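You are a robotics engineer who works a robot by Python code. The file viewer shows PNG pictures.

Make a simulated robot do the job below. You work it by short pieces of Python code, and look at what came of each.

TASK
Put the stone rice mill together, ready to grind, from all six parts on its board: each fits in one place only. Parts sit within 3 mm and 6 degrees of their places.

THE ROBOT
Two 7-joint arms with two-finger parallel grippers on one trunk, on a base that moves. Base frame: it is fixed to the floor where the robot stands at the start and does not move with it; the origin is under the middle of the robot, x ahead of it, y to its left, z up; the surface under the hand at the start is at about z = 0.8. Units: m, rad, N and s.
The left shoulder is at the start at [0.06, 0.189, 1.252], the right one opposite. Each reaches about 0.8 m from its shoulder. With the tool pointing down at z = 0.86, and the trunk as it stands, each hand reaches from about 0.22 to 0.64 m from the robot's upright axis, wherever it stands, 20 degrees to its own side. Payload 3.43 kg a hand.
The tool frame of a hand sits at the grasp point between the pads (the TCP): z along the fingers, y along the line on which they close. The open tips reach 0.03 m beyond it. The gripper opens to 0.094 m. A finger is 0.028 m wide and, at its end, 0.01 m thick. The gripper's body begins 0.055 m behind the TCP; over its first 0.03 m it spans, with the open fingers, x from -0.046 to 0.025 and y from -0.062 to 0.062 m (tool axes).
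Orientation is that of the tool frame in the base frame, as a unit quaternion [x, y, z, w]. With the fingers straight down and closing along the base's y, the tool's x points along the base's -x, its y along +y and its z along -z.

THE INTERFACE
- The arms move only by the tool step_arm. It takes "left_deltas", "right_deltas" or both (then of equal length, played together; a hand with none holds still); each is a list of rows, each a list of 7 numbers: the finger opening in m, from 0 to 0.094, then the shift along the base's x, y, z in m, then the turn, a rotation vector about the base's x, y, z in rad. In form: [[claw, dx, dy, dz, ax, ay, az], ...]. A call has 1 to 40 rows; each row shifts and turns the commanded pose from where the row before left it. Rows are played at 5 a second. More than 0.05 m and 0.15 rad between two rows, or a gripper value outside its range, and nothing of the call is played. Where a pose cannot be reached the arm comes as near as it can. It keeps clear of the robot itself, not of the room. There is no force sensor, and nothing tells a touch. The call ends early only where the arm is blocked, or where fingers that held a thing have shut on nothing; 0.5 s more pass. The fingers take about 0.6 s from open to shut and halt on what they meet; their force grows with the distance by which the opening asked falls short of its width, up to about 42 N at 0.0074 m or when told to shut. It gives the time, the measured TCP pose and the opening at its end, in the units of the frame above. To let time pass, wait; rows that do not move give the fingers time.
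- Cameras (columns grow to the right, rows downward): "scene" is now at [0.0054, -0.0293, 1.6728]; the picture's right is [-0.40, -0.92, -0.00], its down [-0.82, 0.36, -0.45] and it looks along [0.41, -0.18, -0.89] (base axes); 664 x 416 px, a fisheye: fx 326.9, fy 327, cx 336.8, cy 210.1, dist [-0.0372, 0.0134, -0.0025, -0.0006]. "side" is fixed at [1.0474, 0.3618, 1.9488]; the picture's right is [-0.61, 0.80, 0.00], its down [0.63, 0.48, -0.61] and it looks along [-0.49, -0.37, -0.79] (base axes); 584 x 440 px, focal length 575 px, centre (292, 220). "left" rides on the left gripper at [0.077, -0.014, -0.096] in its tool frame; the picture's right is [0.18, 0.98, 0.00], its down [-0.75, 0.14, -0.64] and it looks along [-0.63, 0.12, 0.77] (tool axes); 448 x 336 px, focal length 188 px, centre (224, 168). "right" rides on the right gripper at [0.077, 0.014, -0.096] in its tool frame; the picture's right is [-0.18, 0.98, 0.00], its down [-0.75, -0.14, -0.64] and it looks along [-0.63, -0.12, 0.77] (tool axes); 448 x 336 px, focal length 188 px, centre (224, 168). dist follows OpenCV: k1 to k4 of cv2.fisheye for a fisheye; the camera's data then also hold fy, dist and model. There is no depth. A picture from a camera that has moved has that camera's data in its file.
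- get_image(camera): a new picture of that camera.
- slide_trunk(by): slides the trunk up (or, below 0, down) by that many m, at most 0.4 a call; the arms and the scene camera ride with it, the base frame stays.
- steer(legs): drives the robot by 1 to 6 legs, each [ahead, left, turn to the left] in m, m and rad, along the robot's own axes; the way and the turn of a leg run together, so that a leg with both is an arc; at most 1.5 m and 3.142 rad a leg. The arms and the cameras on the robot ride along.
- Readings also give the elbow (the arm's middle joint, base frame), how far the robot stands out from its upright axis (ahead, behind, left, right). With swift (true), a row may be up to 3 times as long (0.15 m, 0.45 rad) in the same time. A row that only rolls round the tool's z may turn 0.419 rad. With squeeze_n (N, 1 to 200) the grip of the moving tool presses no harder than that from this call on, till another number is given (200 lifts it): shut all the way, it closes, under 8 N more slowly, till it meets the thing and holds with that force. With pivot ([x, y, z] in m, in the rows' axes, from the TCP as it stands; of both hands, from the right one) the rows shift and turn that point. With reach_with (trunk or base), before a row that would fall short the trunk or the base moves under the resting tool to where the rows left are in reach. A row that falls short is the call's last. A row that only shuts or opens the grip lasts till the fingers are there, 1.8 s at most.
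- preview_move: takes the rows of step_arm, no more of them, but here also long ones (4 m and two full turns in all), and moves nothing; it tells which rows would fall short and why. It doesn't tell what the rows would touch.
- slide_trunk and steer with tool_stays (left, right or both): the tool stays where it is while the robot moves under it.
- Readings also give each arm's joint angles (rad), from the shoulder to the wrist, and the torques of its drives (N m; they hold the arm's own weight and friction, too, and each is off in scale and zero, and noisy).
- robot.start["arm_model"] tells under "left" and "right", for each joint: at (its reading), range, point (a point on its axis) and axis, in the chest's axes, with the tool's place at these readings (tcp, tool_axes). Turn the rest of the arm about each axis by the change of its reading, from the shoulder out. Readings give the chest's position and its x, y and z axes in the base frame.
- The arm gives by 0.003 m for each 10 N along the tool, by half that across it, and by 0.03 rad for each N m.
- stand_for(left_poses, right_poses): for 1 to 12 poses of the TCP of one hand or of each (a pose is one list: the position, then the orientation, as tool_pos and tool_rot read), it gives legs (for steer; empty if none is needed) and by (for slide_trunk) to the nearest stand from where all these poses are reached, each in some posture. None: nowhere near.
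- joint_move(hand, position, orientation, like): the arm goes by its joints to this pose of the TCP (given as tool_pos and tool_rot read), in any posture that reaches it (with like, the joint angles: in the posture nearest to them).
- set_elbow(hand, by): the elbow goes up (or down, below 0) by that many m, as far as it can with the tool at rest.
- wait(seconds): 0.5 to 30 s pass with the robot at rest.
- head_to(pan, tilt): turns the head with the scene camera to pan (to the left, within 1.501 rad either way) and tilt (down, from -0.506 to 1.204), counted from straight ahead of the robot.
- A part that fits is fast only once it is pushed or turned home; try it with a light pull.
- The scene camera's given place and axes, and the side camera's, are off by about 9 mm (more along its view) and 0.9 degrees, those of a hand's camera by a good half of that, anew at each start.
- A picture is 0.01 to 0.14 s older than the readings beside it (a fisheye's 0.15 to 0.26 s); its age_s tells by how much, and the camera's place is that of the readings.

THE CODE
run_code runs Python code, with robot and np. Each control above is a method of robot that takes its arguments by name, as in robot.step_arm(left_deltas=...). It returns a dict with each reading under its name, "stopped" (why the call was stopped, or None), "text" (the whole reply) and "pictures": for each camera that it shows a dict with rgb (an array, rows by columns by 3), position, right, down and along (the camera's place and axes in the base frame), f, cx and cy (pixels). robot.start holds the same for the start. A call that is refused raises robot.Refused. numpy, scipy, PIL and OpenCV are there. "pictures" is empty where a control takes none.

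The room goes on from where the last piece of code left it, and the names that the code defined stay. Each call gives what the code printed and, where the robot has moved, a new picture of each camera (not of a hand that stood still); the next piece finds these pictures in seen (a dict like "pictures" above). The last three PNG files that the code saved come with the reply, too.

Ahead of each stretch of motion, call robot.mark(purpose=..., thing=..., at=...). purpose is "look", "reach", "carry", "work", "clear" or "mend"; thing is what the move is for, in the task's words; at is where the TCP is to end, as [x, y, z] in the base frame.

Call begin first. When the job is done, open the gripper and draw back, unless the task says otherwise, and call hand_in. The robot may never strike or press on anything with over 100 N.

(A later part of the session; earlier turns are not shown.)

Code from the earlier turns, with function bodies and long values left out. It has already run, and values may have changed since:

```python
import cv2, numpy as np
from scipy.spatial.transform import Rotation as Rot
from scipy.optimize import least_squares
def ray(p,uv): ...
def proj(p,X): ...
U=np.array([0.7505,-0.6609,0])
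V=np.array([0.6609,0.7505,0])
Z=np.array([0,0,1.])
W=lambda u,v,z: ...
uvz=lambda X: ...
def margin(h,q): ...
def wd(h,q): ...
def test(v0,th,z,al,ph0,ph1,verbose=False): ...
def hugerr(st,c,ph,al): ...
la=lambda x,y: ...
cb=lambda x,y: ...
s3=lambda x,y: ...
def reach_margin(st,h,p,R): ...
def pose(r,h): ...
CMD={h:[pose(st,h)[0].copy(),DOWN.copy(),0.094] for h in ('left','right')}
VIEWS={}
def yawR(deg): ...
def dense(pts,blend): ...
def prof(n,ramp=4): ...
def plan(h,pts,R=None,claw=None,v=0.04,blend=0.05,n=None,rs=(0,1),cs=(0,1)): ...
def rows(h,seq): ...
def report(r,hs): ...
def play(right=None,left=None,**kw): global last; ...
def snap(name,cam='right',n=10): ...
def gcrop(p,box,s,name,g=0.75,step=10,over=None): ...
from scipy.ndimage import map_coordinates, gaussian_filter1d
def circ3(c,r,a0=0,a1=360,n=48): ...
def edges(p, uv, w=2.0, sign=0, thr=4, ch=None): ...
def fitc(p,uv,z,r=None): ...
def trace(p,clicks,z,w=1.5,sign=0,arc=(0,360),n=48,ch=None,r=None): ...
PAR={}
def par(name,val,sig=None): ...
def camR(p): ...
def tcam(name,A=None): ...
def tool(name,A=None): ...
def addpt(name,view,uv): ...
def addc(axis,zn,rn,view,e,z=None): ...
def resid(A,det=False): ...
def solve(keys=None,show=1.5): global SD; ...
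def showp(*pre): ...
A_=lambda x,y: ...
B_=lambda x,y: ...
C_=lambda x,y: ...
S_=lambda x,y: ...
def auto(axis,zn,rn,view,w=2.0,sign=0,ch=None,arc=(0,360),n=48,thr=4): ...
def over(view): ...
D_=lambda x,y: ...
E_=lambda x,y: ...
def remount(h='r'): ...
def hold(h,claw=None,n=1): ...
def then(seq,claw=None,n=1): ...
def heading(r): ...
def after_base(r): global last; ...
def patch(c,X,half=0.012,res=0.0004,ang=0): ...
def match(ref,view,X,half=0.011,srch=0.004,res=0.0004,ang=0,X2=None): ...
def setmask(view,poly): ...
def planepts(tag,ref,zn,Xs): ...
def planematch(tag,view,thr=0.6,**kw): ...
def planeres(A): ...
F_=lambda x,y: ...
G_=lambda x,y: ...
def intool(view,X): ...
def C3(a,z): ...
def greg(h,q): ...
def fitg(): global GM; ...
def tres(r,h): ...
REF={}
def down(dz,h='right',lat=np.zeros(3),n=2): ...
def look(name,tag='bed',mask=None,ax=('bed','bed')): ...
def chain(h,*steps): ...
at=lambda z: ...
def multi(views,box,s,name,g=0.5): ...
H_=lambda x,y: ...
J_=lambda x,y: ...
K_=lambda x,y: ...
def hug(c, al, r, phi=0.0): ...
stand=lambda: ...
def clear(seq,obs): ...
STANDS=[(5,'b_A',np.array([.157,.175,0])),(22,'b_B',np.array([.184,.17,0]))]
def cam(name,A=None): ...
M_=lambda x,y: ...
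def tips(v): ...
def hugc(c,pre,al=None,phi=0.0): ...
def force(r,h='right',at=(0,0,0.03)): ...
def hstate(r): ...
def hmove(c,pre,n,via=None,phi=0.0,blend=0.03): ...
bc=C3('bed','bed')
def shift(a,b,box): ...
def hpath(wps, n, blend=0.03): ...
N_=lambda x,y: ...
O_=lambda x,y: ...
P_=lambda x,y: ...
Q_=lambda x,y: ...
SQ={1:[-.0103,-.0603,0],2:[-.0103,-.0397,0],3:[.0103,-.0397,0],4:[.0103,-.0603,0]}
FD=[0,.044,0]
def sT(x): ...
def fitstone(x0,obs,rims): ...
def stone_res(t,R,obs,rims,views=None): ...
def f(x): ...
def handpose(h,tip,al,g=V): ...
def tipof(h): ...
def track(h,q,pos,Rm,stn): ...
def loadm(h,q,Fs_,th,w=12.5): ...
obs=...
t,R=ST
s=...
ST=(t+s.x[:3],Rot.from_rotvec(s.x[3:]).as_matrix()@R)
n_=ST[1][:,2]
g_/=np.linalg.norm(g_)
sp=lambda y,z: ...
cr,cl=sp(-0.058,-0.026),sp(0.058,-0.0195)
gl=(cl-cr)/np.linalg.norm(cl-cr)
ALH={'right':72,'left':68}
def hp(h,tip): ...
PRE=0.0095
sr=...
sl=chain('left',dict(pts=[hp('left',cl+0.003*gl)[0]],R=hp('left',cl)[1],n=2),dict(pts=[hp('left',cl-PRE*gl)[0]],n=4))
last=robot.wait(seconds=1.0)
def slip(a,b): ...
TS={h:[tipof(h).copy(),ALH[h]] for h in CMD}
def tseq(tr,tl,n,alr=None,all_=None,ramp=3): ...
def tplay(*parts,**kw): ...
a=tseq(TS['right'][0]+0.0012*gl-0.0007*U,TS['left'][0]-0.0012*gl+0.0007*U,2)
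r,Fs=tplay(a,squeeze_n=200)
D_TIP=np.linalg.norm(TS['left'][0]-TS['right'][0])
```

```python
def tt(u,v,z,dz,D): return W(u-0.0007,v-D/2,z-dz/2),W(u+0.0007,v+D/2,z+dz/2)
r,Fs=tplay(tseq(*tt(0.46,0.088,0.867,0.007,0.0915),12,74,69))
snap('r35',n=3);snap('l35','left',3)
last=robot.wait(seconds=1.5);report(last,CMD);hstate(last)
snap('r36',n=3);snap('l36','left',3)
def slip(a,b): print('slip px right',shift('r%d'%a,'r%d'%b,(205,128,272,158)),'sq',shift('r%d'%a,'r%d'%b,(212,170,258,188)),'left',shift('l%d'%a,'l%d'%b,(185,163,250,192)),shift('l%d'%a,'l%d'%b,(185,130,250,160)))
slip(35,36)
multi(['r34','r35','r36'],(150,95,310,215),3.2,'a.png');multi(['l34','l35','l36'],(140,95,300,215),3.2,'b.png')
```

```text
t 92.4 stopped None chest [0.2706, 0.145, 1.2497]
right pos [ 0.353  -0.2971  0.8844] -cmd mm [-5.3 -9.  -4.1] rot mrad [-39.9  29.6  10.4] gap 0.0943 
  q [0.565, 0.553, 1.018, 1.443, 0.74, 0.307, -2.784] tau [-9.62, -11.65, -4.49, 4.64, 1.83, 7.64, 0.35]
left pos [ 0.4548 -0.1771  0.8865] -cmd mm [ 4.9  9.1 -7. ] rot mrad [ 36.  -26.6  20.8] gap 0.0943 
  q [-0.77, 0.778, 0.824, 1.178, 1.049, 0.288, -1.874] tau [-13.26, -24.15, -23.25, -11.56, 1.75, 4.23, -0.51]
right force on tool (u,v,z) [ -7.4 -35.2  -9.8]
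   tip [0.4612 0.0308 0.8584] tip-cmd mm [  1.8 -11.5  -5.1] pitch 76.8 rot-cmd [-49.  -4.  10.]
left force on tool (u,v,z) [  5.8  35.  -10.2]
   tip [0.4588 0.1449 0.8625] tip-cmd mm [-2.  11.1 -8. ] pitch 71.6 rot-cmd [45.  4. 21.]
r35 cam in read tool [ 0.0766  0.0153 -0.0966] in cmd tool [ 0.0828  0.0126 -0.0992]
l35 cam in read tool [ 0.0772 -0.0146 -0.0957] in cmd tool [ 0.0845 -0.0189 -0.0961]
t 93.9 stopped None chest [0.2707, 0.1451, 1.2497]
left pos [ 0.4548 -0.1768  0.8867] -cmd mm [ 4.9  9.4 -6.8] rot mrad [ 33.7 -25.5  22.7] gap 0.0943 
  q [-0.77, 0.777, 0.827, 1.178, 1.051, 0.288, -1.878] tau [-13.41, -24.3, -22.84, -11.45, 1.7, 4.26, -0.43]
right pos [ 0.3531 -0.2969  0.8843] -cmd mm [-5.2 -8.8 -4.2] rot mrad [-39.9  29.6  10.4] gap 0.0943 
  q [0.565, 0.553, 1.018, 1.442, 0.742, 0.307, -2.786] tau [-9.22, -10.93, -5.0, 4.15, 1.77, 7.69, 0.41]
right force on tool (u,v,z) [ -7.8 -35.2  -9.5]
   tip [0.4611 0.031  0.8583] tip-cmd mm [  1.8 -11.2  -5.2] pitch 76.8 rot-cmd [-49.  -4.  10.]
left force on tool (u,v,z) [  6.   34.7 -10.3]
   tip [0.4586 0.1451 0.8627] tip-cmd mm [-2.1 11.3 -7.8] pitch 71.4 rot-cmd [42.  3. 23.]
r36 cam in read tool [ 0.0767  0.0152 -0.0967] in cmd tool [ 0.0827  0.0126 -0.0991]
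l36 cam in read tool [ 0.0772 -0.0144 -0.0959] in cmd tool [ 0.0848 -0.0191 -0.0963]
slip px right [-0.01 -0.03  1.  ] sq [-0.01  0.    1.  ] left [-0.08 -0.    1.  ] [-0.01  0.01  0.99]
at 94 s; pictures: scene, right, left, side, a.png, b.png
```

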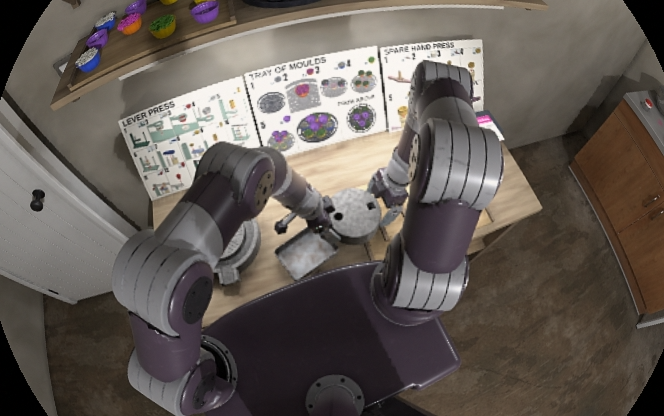

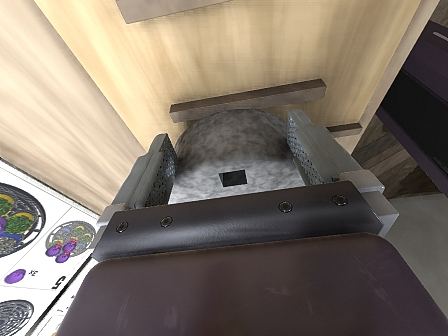

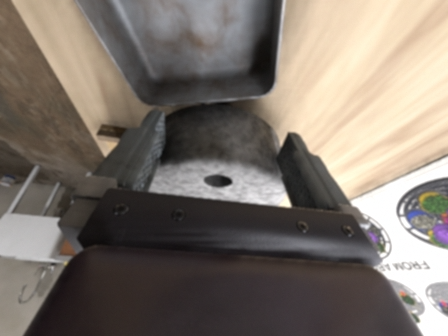

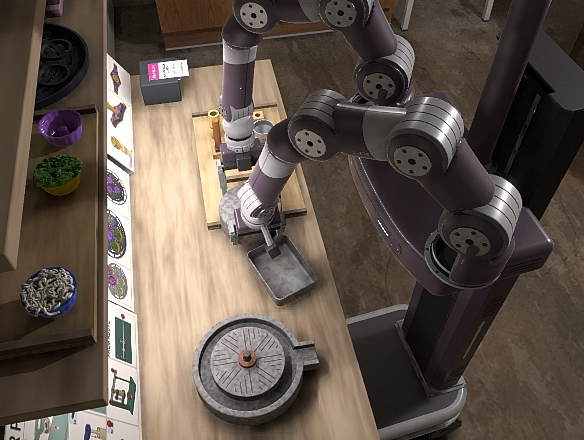

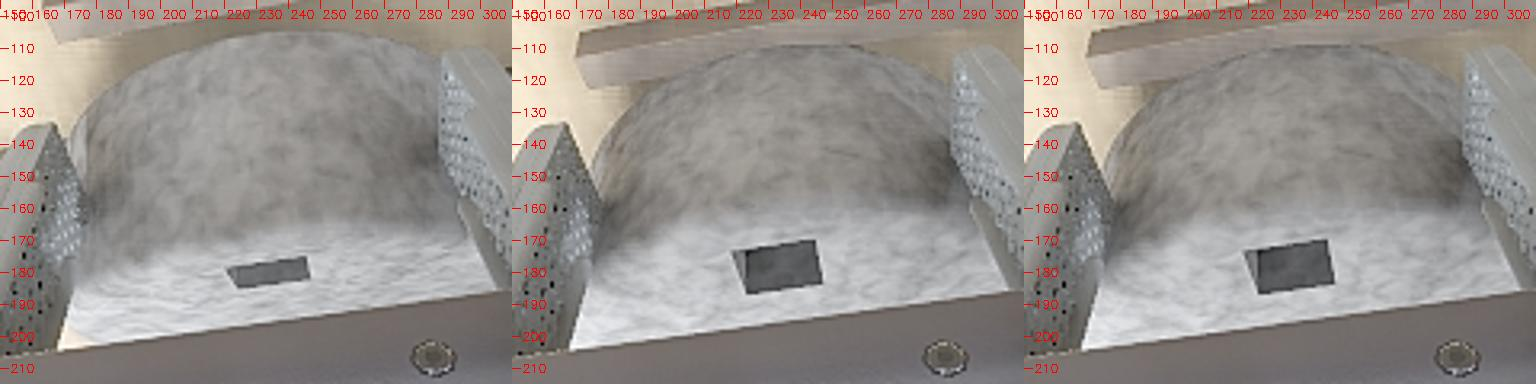

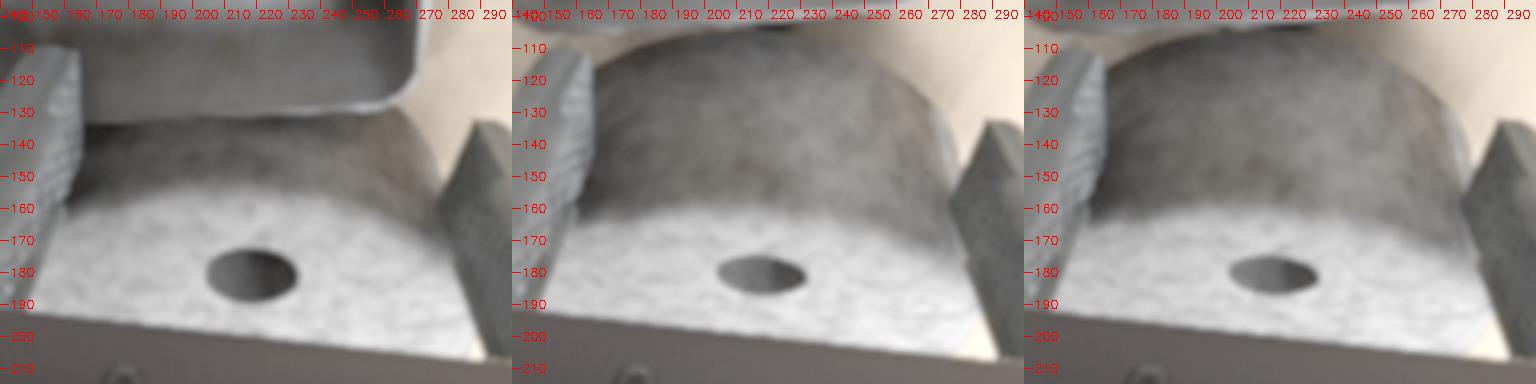

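```python
r,Fs=tplay(tseq(*tt(0.46,0.088,0.870,0.006,0.0970),4))
snap('r37',n=4);snap('l37','left',4)
last=robot.wait(seconds=1.0);hstate(last)
snap('r38',n=6);snap('l38','left',6);snap('s38','side',2);snap('c38','scene',2)
slip(36,37);slip(37,38)
def sqpts(h=0.0103,n=7,cy=-0.05):
    s=np.linspace(-.7,.7,n)*h;o=np.ones(n)*h
    return [np.c_[a,b+cy,0*s] for a,b in ((s,-o),(o,s),(-s,o),(-o,-s))]
def ledges(c,uv,cen,w=2.0,thr=4,sign=1):
    d=uv[-1]-uv[0];nr=np.array([d[1],-d[0]])/np.linalg.norm(d)
    if (uv.mean(0)-cen)@nr<0: nr=-nr
    s=np.arange(-w-1.5,w+1.51,0.1);Q=uv[:,None,:]+s[None,:,None]*nr
    I=map_coordinates(c['rgbf'].mean(2),[Q[...,1]-.5,Q[...,0]-.5],order=1,mode='nearest');g=sign*gaussian_filter1d(I,5,axis=1,order=1)*10;g[:,np.abs(s)>w]=-1e9
    k=g.argmax(1);ok=(g.max(1)>thr)&(np.abs(s[k])<w-.11);return Q[np.arange(len(uv)),k][ok]
def onplane(c,e,t,R,z=0):
    d=ray(c,e)@R;p=R.T@(c['position']-t);return p+d*((z-p[2])/d[:,2])[:,None]
def stonefeat(k,t,R,w=2.5):
    Fe=[];c=cam('r%d'%k);cen=proj(c,t+R@[0,-.05,0])[0]
    for i,X in enumerate(sqpts()):
        e=ledges(c,proj(c,X@R.T+t),cen,w)
        if len(e): Fe.append(('r%d'%k,'sq',i,e))
    Fe.append(('r%d'%k,'bot',0,edges(c,proj(c,circ3([0,0,-.056],.075,-118,-62,16)@R.T+t),w,ch=(1,0,-1),thr=1.5)))
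    c=cam('l%d'%k);Fe.append(('l%d'%k,'feed',0,edges(c,proj(c,circ3(FD,.012,n=24)@R.T+t),w,1)))
    return [f_ for f_ in Fe if len(f_[3])]
def featres(Fe,t,R,A=None,hb=0.056):
    o=[]
    for v,kind,i,e in Fe:
        c=cam(v,A)
        if kind=='sq': X=onplane(c,e,t,R)-[0,-.05,0];o.append(([-X[:,1],X[:,0],X[:,1],-X[:,0]][i]-0.0103)/0.0004)
        elif kind=='feed': o.append((np.linalg.norm(onplane(c,e,t,R)[:,:2]-FD[:2],axis=1)-PAR['r_feedl' if v[0]=='l' else 'r_feed'][0])/0.0006)
        else: o.append((np.linalg.norm(onplane(c,e,t,R,-hb)[:,:2],axis=1)-.075)/0.003)
    return np.concatenate(o)
def trackstone(k,x0):
    for w in (4,2):
        Fe=stonefeat(k,*sT(x0),w);s=least_squares(lambda x:featres(Fe,*sT(x)),x0,x_scale=1e-3,loss='soft_l1');x0=s.x
    print('stone top',uvz(x0[:3]),'rot deg',np.degrees(uvz(x0[3:])).round(2),'rms',np.sqrt(np.mean(s.fun**2)).round(2));return x0,Fe
xs,Fe=trackstone(38,np.r_[W(.46,.088,.886),0,0,0]);t,R=sT(xs)
for v in ('r38','l38'): print(v,'tips in stone frame',((tips(v)-t)@R*1000).round(1).tolist())
print('tray',shift('s0','s38',(272,283,305,306)))
for v,box,nm in [('r38',(150,90,310,215),'a.png'),('l38',(140,90,300,215),'b.png')]:
    c=cam(v);gcrop(c,box,6,nm,over=[np.vstack([f_[3] for f_ in Fe if f_[0]==v]),proj(c,circ3([0,0,-.001],.0735)@R.T+t),proj(c,circ3([0,0,-.056],.075)@R.T+t)])
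```

```text
t 94.9 stopped None chest [0.2706, 0.1451, 1.2497]
right pos [ 0.3518 -0.2971  0.8884] -cmd mm [-4.7 -6.9 -3.6] rot mrad [-32.5  24.3   6.9] gap 0.0943 
  q [0.574, 0.545, 1.012, 1.45, 0.735, 0.319, -2.782] tau [-7.36, -11.16, -6.25, 3.15, 1.33, 6.09, 0.16]
left pos [ 0.4553 -0.1769  0.8883] -cmd mm [ 3.6  7.3 -7.7] rot mrad [ 30.9 -20.3  20.5] gap 0.0943 
  q [-0.766, 0.766, 0.836, 1.175, 1.058, 0.295, -1.888] tau [-9.12, -23.41, -21.39, -10.22, 1.37, 3.33, -0.39]
right force on tool (u,v,z) [ -6.1 -27.1  -8.8]
   tip [0.4603 0.0302 0.8626] tip-cmd mm [ 1.  -9.3 -4.4] pitch 76.3 rot-cmd [-40.  -3.   7.]
left force on tool (u,v,z) [  3.9  25.1 -12.7]
   tip [0.459  0.1452 0.8645] tip-cmd mm [-1.7  8.7 -8.5] pitch 71.1 rot-cmd [37.  5. 20.]
r37 cam in read tool [ 0.0767  0.0154 -0.0964] in cmd tool [ 0.0817  0.0139 -0.0983]
l37 cam in read tool [ 0.077  -0.013  -0.0965] in cmd tool [ 0.0832 -0.0169 -0.0948]
right force on tool (u,v,z) [ -5.7 -26.8  -9.9]
   tip [0.4606 0.0303 0.8626] tip-cmd mm [ 1.2 -9.2 -4.4] pitch 76.2 rot-cmd [-39.  -4.   7.]
left force on tool (u,v,z) [  4.4  25.9 -11.7]
   tip [0.4592 0.1453 0.8645] tip-cmd mm [-1.5  8.8 -8.5] pitch 71.0 rot-cmd [35.  7. 16.]
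r38 cam in read tool [ 0.0765  0.0155 -0.0965] in cmd tool [ 0.0817  0.0138 -0.0981]
l38 cam in read tool [ 0.0769 -0.0135 -0.0966] in cmd tool [ 0.0834 -0.0165 -0.0949]
slip px right [0.04 0.27 0.97] sq [0.05 0.13 0.98] left [ 0.01 -0.01  1.  ] [-0.   -0.01  0.99]
slip px right [-0.01  0.03  1.  ] sq [0.   0.02 1.  ] left [-0.01 -0.01  1.  ] [0.   0.03 1.  ]
stone top [0.4605 0.0889 0.8852] rot deg [0.32 0.02 0.41] rms 0.68
r38 tips in stone frame [[46.2, -58.7, -21.7], [-48.1, -58.7, -22.1]]
l38 tips in stone frame [[-47.2, 56.7, -20.3], [47.1, 57.6, -20.8]]
tray [-0.14  0.79  0.96]
at 96 s; pictures: scene, right, side, a.png, b.png
```

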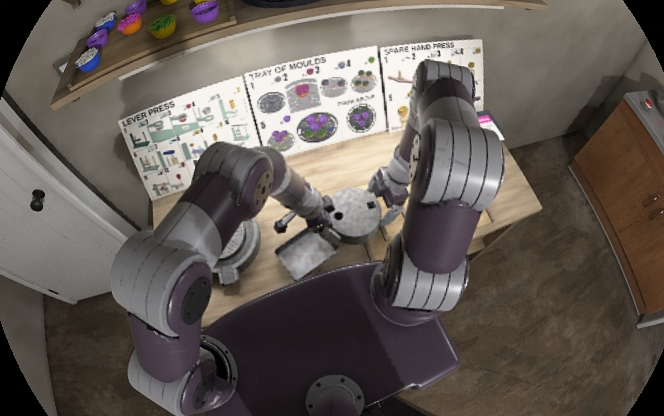

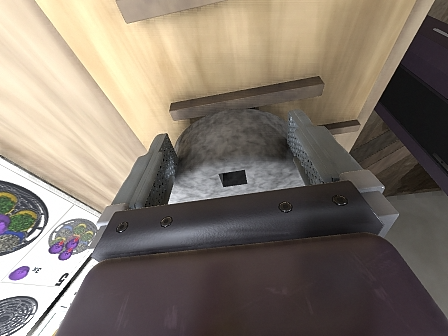

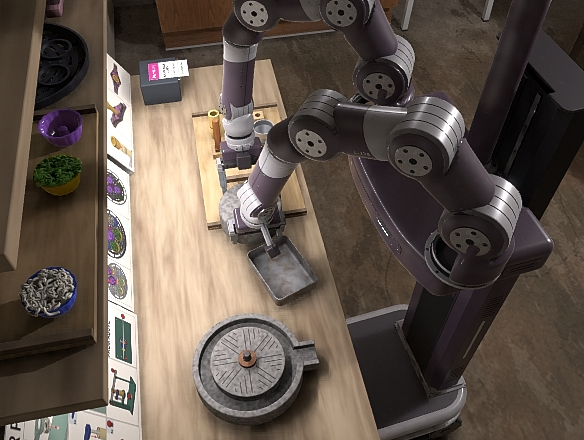

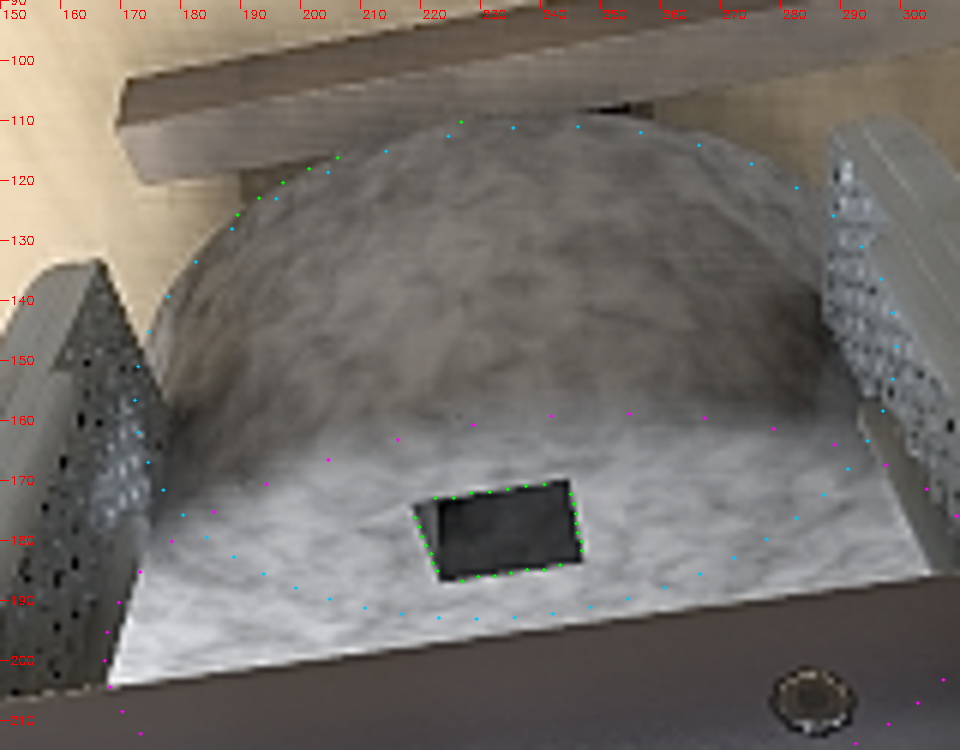

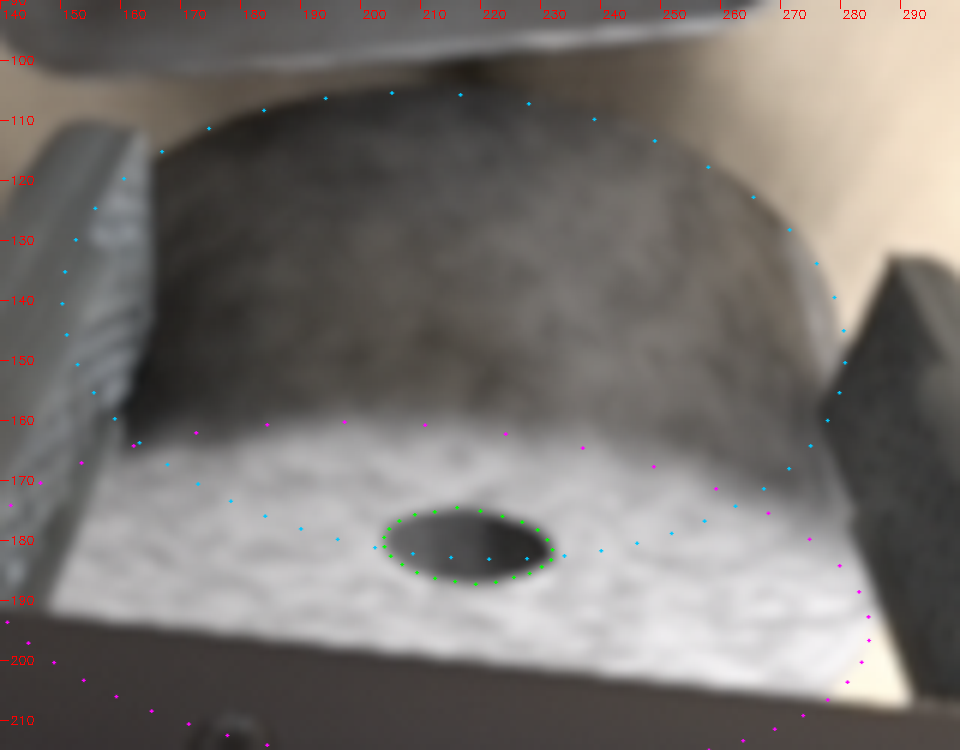

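```python
robot.mark(purpose='carry',thing='runner stone',at=[float(a) for a in handpose('right',bc-0.058*V+0.045*Z,68)[0]])
Dg=0.095;K=38
def stretch(u,v,z,dz,n,alr,all_):
    global Dg,K,Fs,r
    r,Fs=tplay(tseq(*tt(u,v,z,dz,Dg),n,alr,all_));K+=1
    snap('r%d'%K,n=6);snap('l%d'%K,'left',6);slip(K-1,K)
    f=(Fs['left']-Fs['right'])@V/2;print('squeeze',f.round(1),'D',Dg);Dg+=np.clip((f-29)/1600,-.003,.003)
    a=shift('r%d'%(K-1),'r%d'%K,(205,128,272,158));b=shift('l%d'%(K-1),'l%d'%K,(185,163,250,192))
    return not r['stopped'] and 24<f<35 and abs(a[1])<2.5 and abs(b[1])<2.5
ok=stretch(0.464,0.105,0.905,0.005,6,73,69)
if ok: ok=stretch(0.48,0.19,0.915,0.004,9,71,69)
if ok: ok=stretch(0.497,0.28,0.930,0.002,9,69,70)
print(ok)
```

```text
t 97.5 stopped None chest [0.2708, 0.1453, 1.2497]
right pos [ 0.3651 -0.2855  0.9244] -cmd mm [-6.  -5.8 -2.7] rot mrad [-37.   26.3   7.4] gap 0.0943 
  q [0.529, 0.433, 0.979, 1.557, 0.709, 0.358, -2.704] tau [-7.97, -11.19, -6.1, 3.23, 1.88, 6.89, 0.17]
left pos [ 0.4697 -0.1665  0.9236] -cmd mm [ 4.4  8.3 -6.9] rot mrad [ 30.3 -20.6  16.9] gap 0.0943 
  q [-0.726, 0.646, 0.829, 1.285, 0.991, 0.316, -1.861] tau [-11.88, -22.0, -22.41, -11.12, 1.82, 3.58, -0.4]
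right force on tool (u,v,z) [ -5.6 -31.8 -10. ]
   tip [0.4627 0.0481 0.8988] tip-cmd mm [-0.7 -9.4 -3.7] pitch 75.6 rot-cmd [-45.  -5.   7.]
left force on tool (u,v,z) [  4.1  32.4 -10.1]
   tip [0.4628 0.1625 0.8998] tip-cmd mm [-1.9 10.  -7.7] pitch 71.1 rot-cmd [36.  5. 17.]
r39 cam in read tool [ 0.0764  0.0125 -0.0954] in cmd tool [ 0.0808  0.0127 -0.0985]
l39 cam in read tool [ 0.0772 -0.0133 -0.0956] in cmd tool [ 0.0845 -0.017  -0.0952]
slip px right [0.11 0.5  0.93] sq [0.08 0.19 0.95] left [ 0.11 -0.03  0.99] [-0.07 -0.3   0.94]
squeeze 32.1 D 0.095
t 99.8 stopped None chest [0.2712, 0.1464, 1.2489]
right pos [ 0.4318 -0.2339  0.9314] -cmd mm [-6.2 -6.1 -5.4] rot mrad [-35.7  28.9   3.2] gap 0.0943 
  q [0.276, 0.356, 1.049, 1.555, 0.908, 0.36, -2.639] tau [-8.83, -12.73, -10.33, -0.24, 1.6, 6.95, 0.08]
left pos [ 0.5372 -0.1141  0.9337] -cmd mm [ 3.1  6.7 -6.3] rot mrad [ 30.6 -19.1   9.4] gap 0.0943 
  q [-0.511, 0.489, 0.979, 1.321, 0.983, 0.367, -2.07] tau [-11.09, -19.41, -18.72, -8.32, 2.14, 4.54, -0.38]
right force on tool (u,v,z) [ -3.5 -31.7 -11.7]
   tip [0.4786 0.1317 0.9066] tip-cmd mm [-0.7 -9.8 -6.4] pitch 73.6 rot-cmd [-46.  -2.   3.]
left force on tool (u,v,z) [  2.7  30.4 -11. ]
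   tip [0.4787 0.2464 0.9099] tip-cmd mm [-2.1  7.9 -7.1] pitch 71.0 rot-cmd [36.  6.  9.]
r40 cam in read tool [ 0.0751  0.0142 -0.0957] in cmd tool [ 0.0807  0.0147 -0.0967]
l40 cam in read tool [ 0.0767 -0.0137 -0.0955] in cmd tool [ 0.082  -0.0165 -0.0949]
slip px right [0.05 0.17 0.97] sq [-0.14  0.06  0.95] left [-0.16 -0.05  0.99] [-0.09 -0.02  0.95]
squeeze 31.0 D 0.09694348055643005
t 102.0 stopped None chest [0.2724, 0.1472, 1.253]
right pos [ 0.5034 -0.1792  0.9482] -cmd mm [-5.9 -6.6 -3.8] rot mrad [-31.3  26.8  -5.9] gap 0.0943 
  q [0.009, 0.347, 1.037, 1.525, 1.035, 0.377, -2.48] tau [-9.21, -15.64, -12.73, -4.05, 1.75, 6.36, -0.21]
left pos [ 0.6096 -0.0587  0.9485] -cmd mm [ 3.1  5.7 -5.9] rot mrad [ 29.8 -13.6   1.6] gap 0.0943 
  q [-0.265, 0.436, 0.977, 1.381, 0.84, 0.428, -2.176] tau [-10.66, -16.85, -15.38, -5.81, 2.42, 4.58, -0.16]
right force on tool (u,v,z) [ -1.  -31.3 -10.2]
   tip [0.4964 0.2211 0.9242] tip-cmd mm [ 0.1 -9.8 -4.8] pitch 71.4 rot-cmd [-41.  -1.  -6.]
left force on tool (u,v,z) [  0.3  29.4 -10.2]
   tip [0.4961 0.3362 0.9244] tip-cmd mm [-1.6  7.  -6.6] pitch 71.8 rot-cmd [31.  9.  2.]
r41 cam in read tool [ 0.076   0.0158 -0.0946] in cmd tool [ 0.0816  0.0166 -0.0972]
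l41 cam in read tool [ 0.0772 -0.014  -0.0965] in cmd tool [ 0.082  -0.015  -0.0956]
slip px right [0.13 0.9  0.96] sq [0.1  0.3  0.91] left [ 0.07 -0.    0.99] [ 0.16 -0.39  0.95]
squeeze 30.4 D 0.09822261959058795
True
at 102 s; pictures: scene, right, left, side
```

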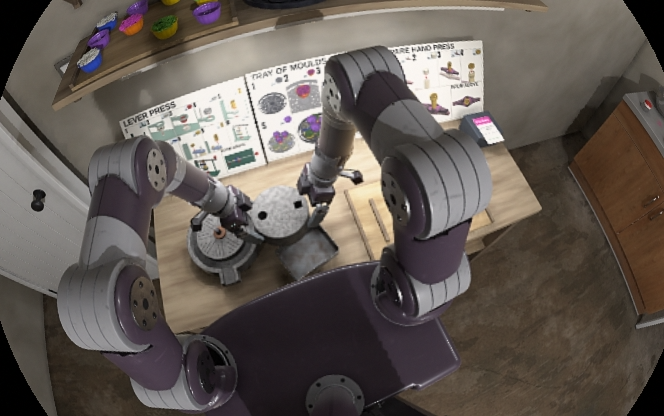

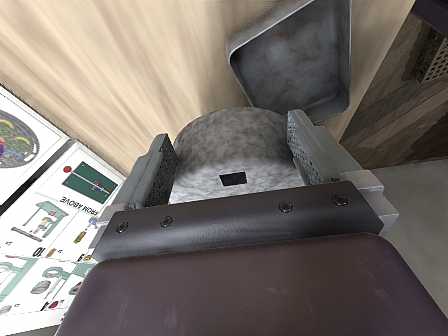

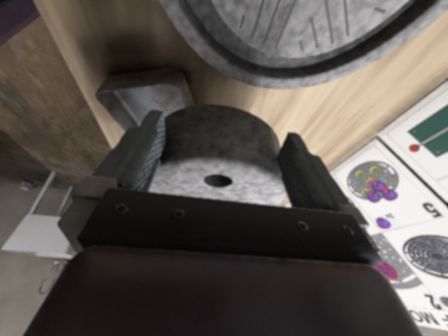

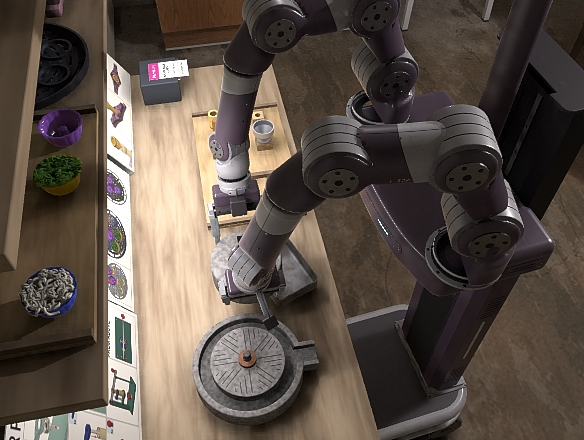

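```python
ok=stretch(0.513,0.368,0.941,0.002,9,67,72);print(ok)
snap('s42','side',2);snap('c42','scene',2)
xs,Fe=trackstone(42,np.r_[W(.512,.367,.955),0,0,0]);t,R=sT(xs)
for v in ('r42','l42'): print(v,'tips in stone frame',((tips(v)-t)@R*1000).round(1).tolist())
c=cam('l42');gcrop(c,(90,0,350,200),5,'a.png',over=[proj(c,np.r_[circ3(bc,.075),circ3(bc+.028*Z,.006,n=10),circ3(bc+.008*Z,.018,n=20)]),proj(c,circ3([0,0,-.001],.0735)@R.T+t),proj(c,circ3([0,0,-.058],.075)@R.T+t)])
```

```text
t 104.3 stopped None chest [0.2739, 0.1467, 1.254]
right pos [ 0.574  -0.123   0.9562] -cmd mm [-4.7 -5.  -5.9] rot mrad [-31.7  26.4 -13.7] gap 0.0942 
  q [-0.22, 0.414, 0.955, 1.461, 1.084, 0.386, -2.274] tau [-9.73, -18.3, -16.57, -6.41, 1.78, 5.67, -0.41]
left pos [ 0.6803 -0.0037  0.9622] -cmd mm [ 3.9  5.5 -4. ] rot mrad [ 21.1 -16.5  -4. ] gap 0.0943 
  q [-0.04, 0.433, 0.93, 1.386, 0.637, 0.494, -2.208] tau [-9.87, -14.7, -14.61, -4.54, 2.92, 4.1, -0.05]
right force on tool (u,v,z) [  2.3 -28.9 -13.2]
   tip [0.5124 0.3107 0.9331] tip-cmd mm [ 0.1 -7.8 -6.9] pitch 69.4 rot-cmd [-41.  -1. -14.]
left force on tool (u,v,z) [ -2.7  28.  -11. ]
   tip [0.5129 0.4249 0.9374] tip-cmd mm [-0.8  7.4 -4.6] pitch 73.5 rot-cmd [27.  2. -4.]
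r42 cam in read tool [ 0.0767  0.0157 -0.0965] in cmd tool [ 0.081   0.0175 -0.0967]
l42 cam in read tool [ 0.0764 -0.0131 -0.0947] in cmd tool [ 0.0815 -0.0133 -0.095 ]
slip px right [0.16 0.05 0.98] sq [ 0.19 -0.21  0.96] left [ 0.01 -0.05  0.99] [ 0.06 -0.18  0.98]
squeeze 28.4 D 0.09907341581752288
True
stone top [0.5131 0.3689 0.9564] rot deg [ 1.28 -0.27 -0.35] rms 0.72
r42 tips in stone frame [[46.1, -59.3, -21.7], [-48.1, -58.6, -21.6]]
l42 tips in stone frame [[-46.9, 55.2, -21.1], [47.4, 55.2, -21.5]]
at 104 s; pictures: scene, right, left, side, a.png
```

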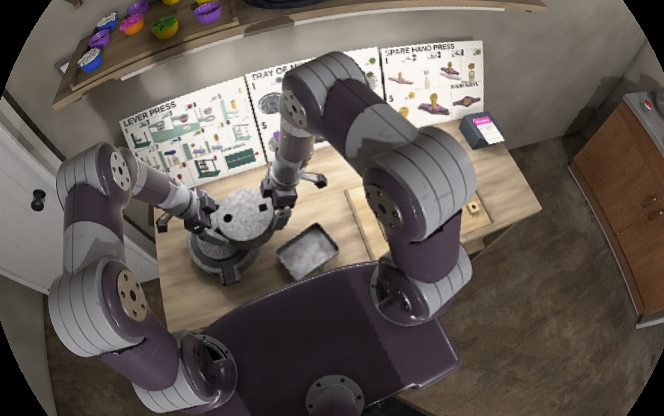

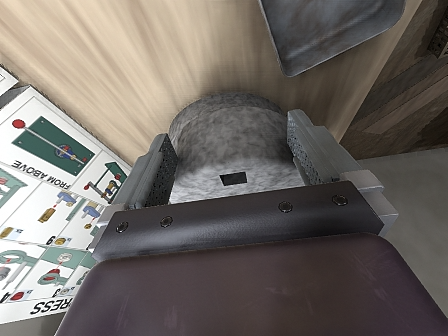

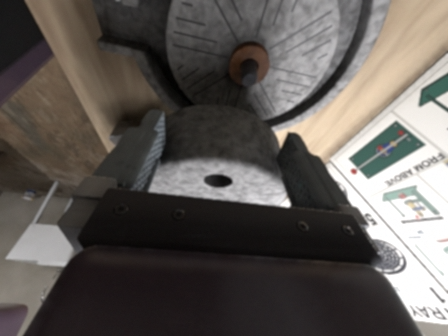

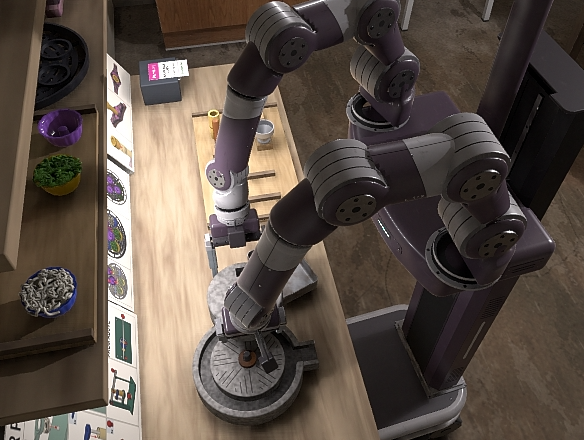

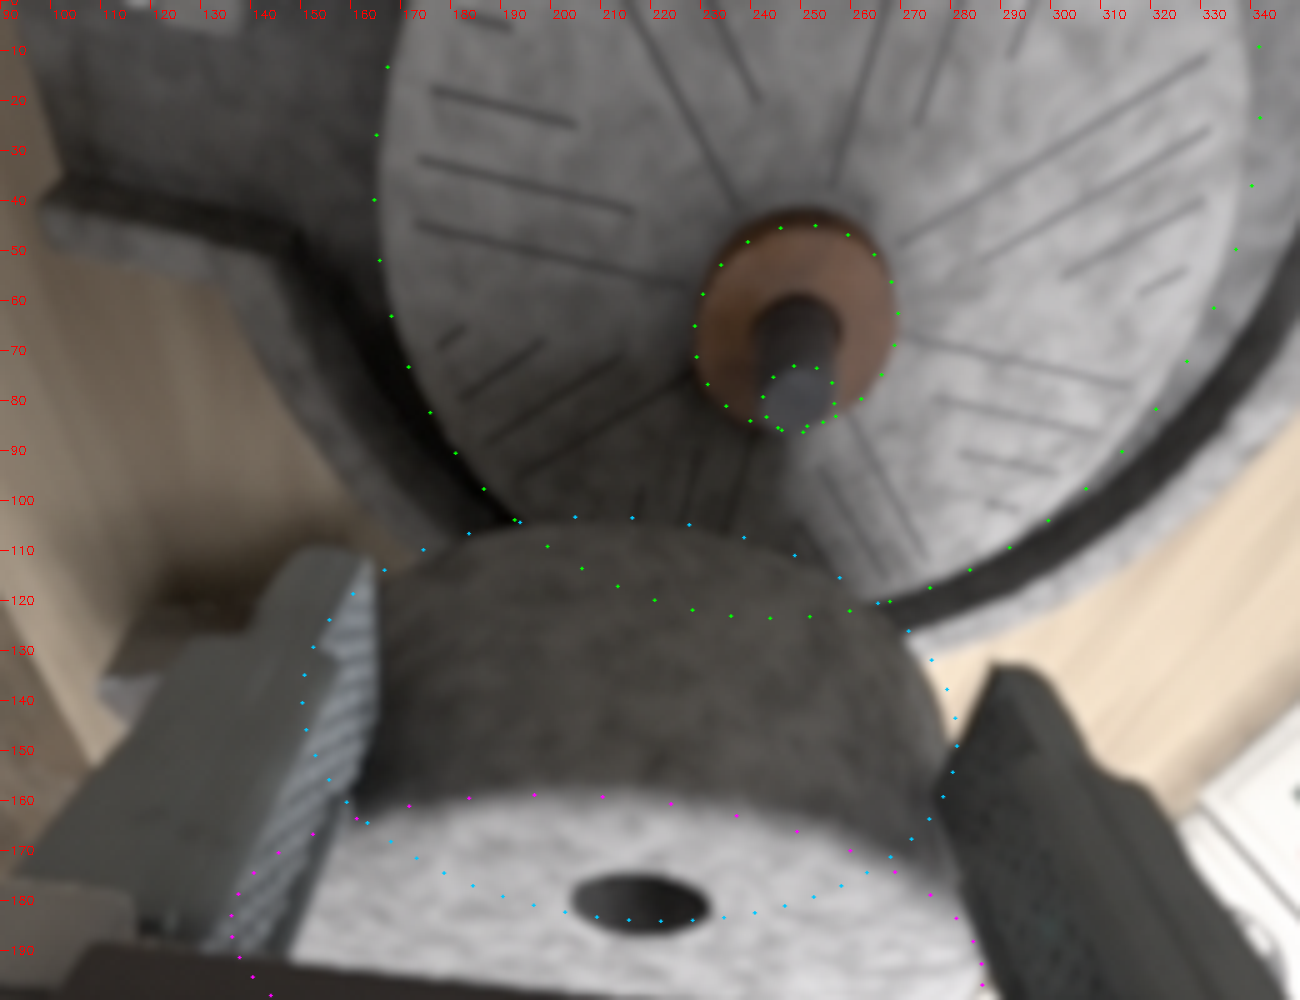

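```python
print(uvz(bc))
ok=stretch(0.5285,0.461,0.9365,-0.0025,9,65,73);print(ok)
snap('s43','side',3);snap('c43','scene',3)
xs,Fe=trackstone(43,np.r_[W(.528,.462,.951),0,0,0]);t,R=sT(xs)
for v,nm in (('r43','a.png'),('l43','b.png')):
    print(v,'tips in stone frame',((tips(v)-t)@R*1000).round(1).tolist())
    c=cam(v);gcrop(c,(110,40,340,200),6,nm,over=[proj(c,circ3(bc,.075)),proj(c,circ3([0,0,-.001],.0735)@R.T+t),proj(c,circ3([0,0,-.058],.075)@R.T+t)],g=.6)
gcrop(VIEWS['s43'],(180,290,340,440),6,'c.png',over=[proj(cam('s43'),circ3([0,0,-.001],.0735)@R.T+t)])
```

```text
[0.5288 0.462  0.8574]
t 106.4 stopped None chest [0.2742, 0.149, 1.2526]
right pos [ 0.6457 -0.0622  0.951 ] -cmd mm [-5.7 -3.3 -8. ] rot mrad [-33.   32.4 -19.5] gap 0.0943 
  q [-0.419, 0.593, 0.806, 1.333, 1.047, 0.389, -2.021] tau [-10.04, -22.26, -19.09, -8.99, 1.92, 4.35, -0.44]
left pos [0.7529 0.0544 0.9551] -cmd mm [ 3.8  4.5 -4.7] rot mrad [ 21.6 -12.5  -9.8] gap 0.0943 
  q [0.183, 0.541, 0.864, 1.276, 0.475, 0.592, -2.271] tau [-10.87, -15.23, -12.18, -3.01, 3.54, 4.15, 0.28]
right force on tool (u,v,z) [  4.  -26.4 -14.4]
   tip [0.5261 0.4044 0.9286] tip-cmd mm [-1.7 -7.2 -9.2] pitch 67.6 rot-cmd [-46.   3. -20.]
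left force on tool (u,v,z) [ -4.6  28.1 -11.4]
   tip [0.5288 0.5169 0.93  ] tip-cmd mm [-0.5  6.5 -5.3] pitch 74.4 rot-cmd [ 24.   5. -10.]
r43 cam in read tool [ 0.0767  0.0133 -0.0965] in cmd tool [ 0.0809  0.0174 -0.0952]
l43 cam in read tool [ 0.0788 -0.0144 -0.0949] in cmd tool [ 0.0835 -0.0132 -0.0941]
slip px right [0.17 0.97 0.95] sq [0.12 0.23 0.88] left [ 0.32 -0.16  0.95] [ 0.06 -0.65  0.96]
squeeze 27.3 D 0.0987118548523951
True
stone top [0.5286 0.4638 0.95  ] rot deg [-0.27  0.38  0.33] rms 0.69
r43 tips in stone frame [[46.1, -60.7, -21.2], [-48.1, -58.4, -21.6]]
l43 tips in stone frame [[-46.7, 56.0, -21.4], [47.6, 54.5, -21.2]]
at 106 s; pictures: scene, right, left, side, a.png, b.png, c.png
```

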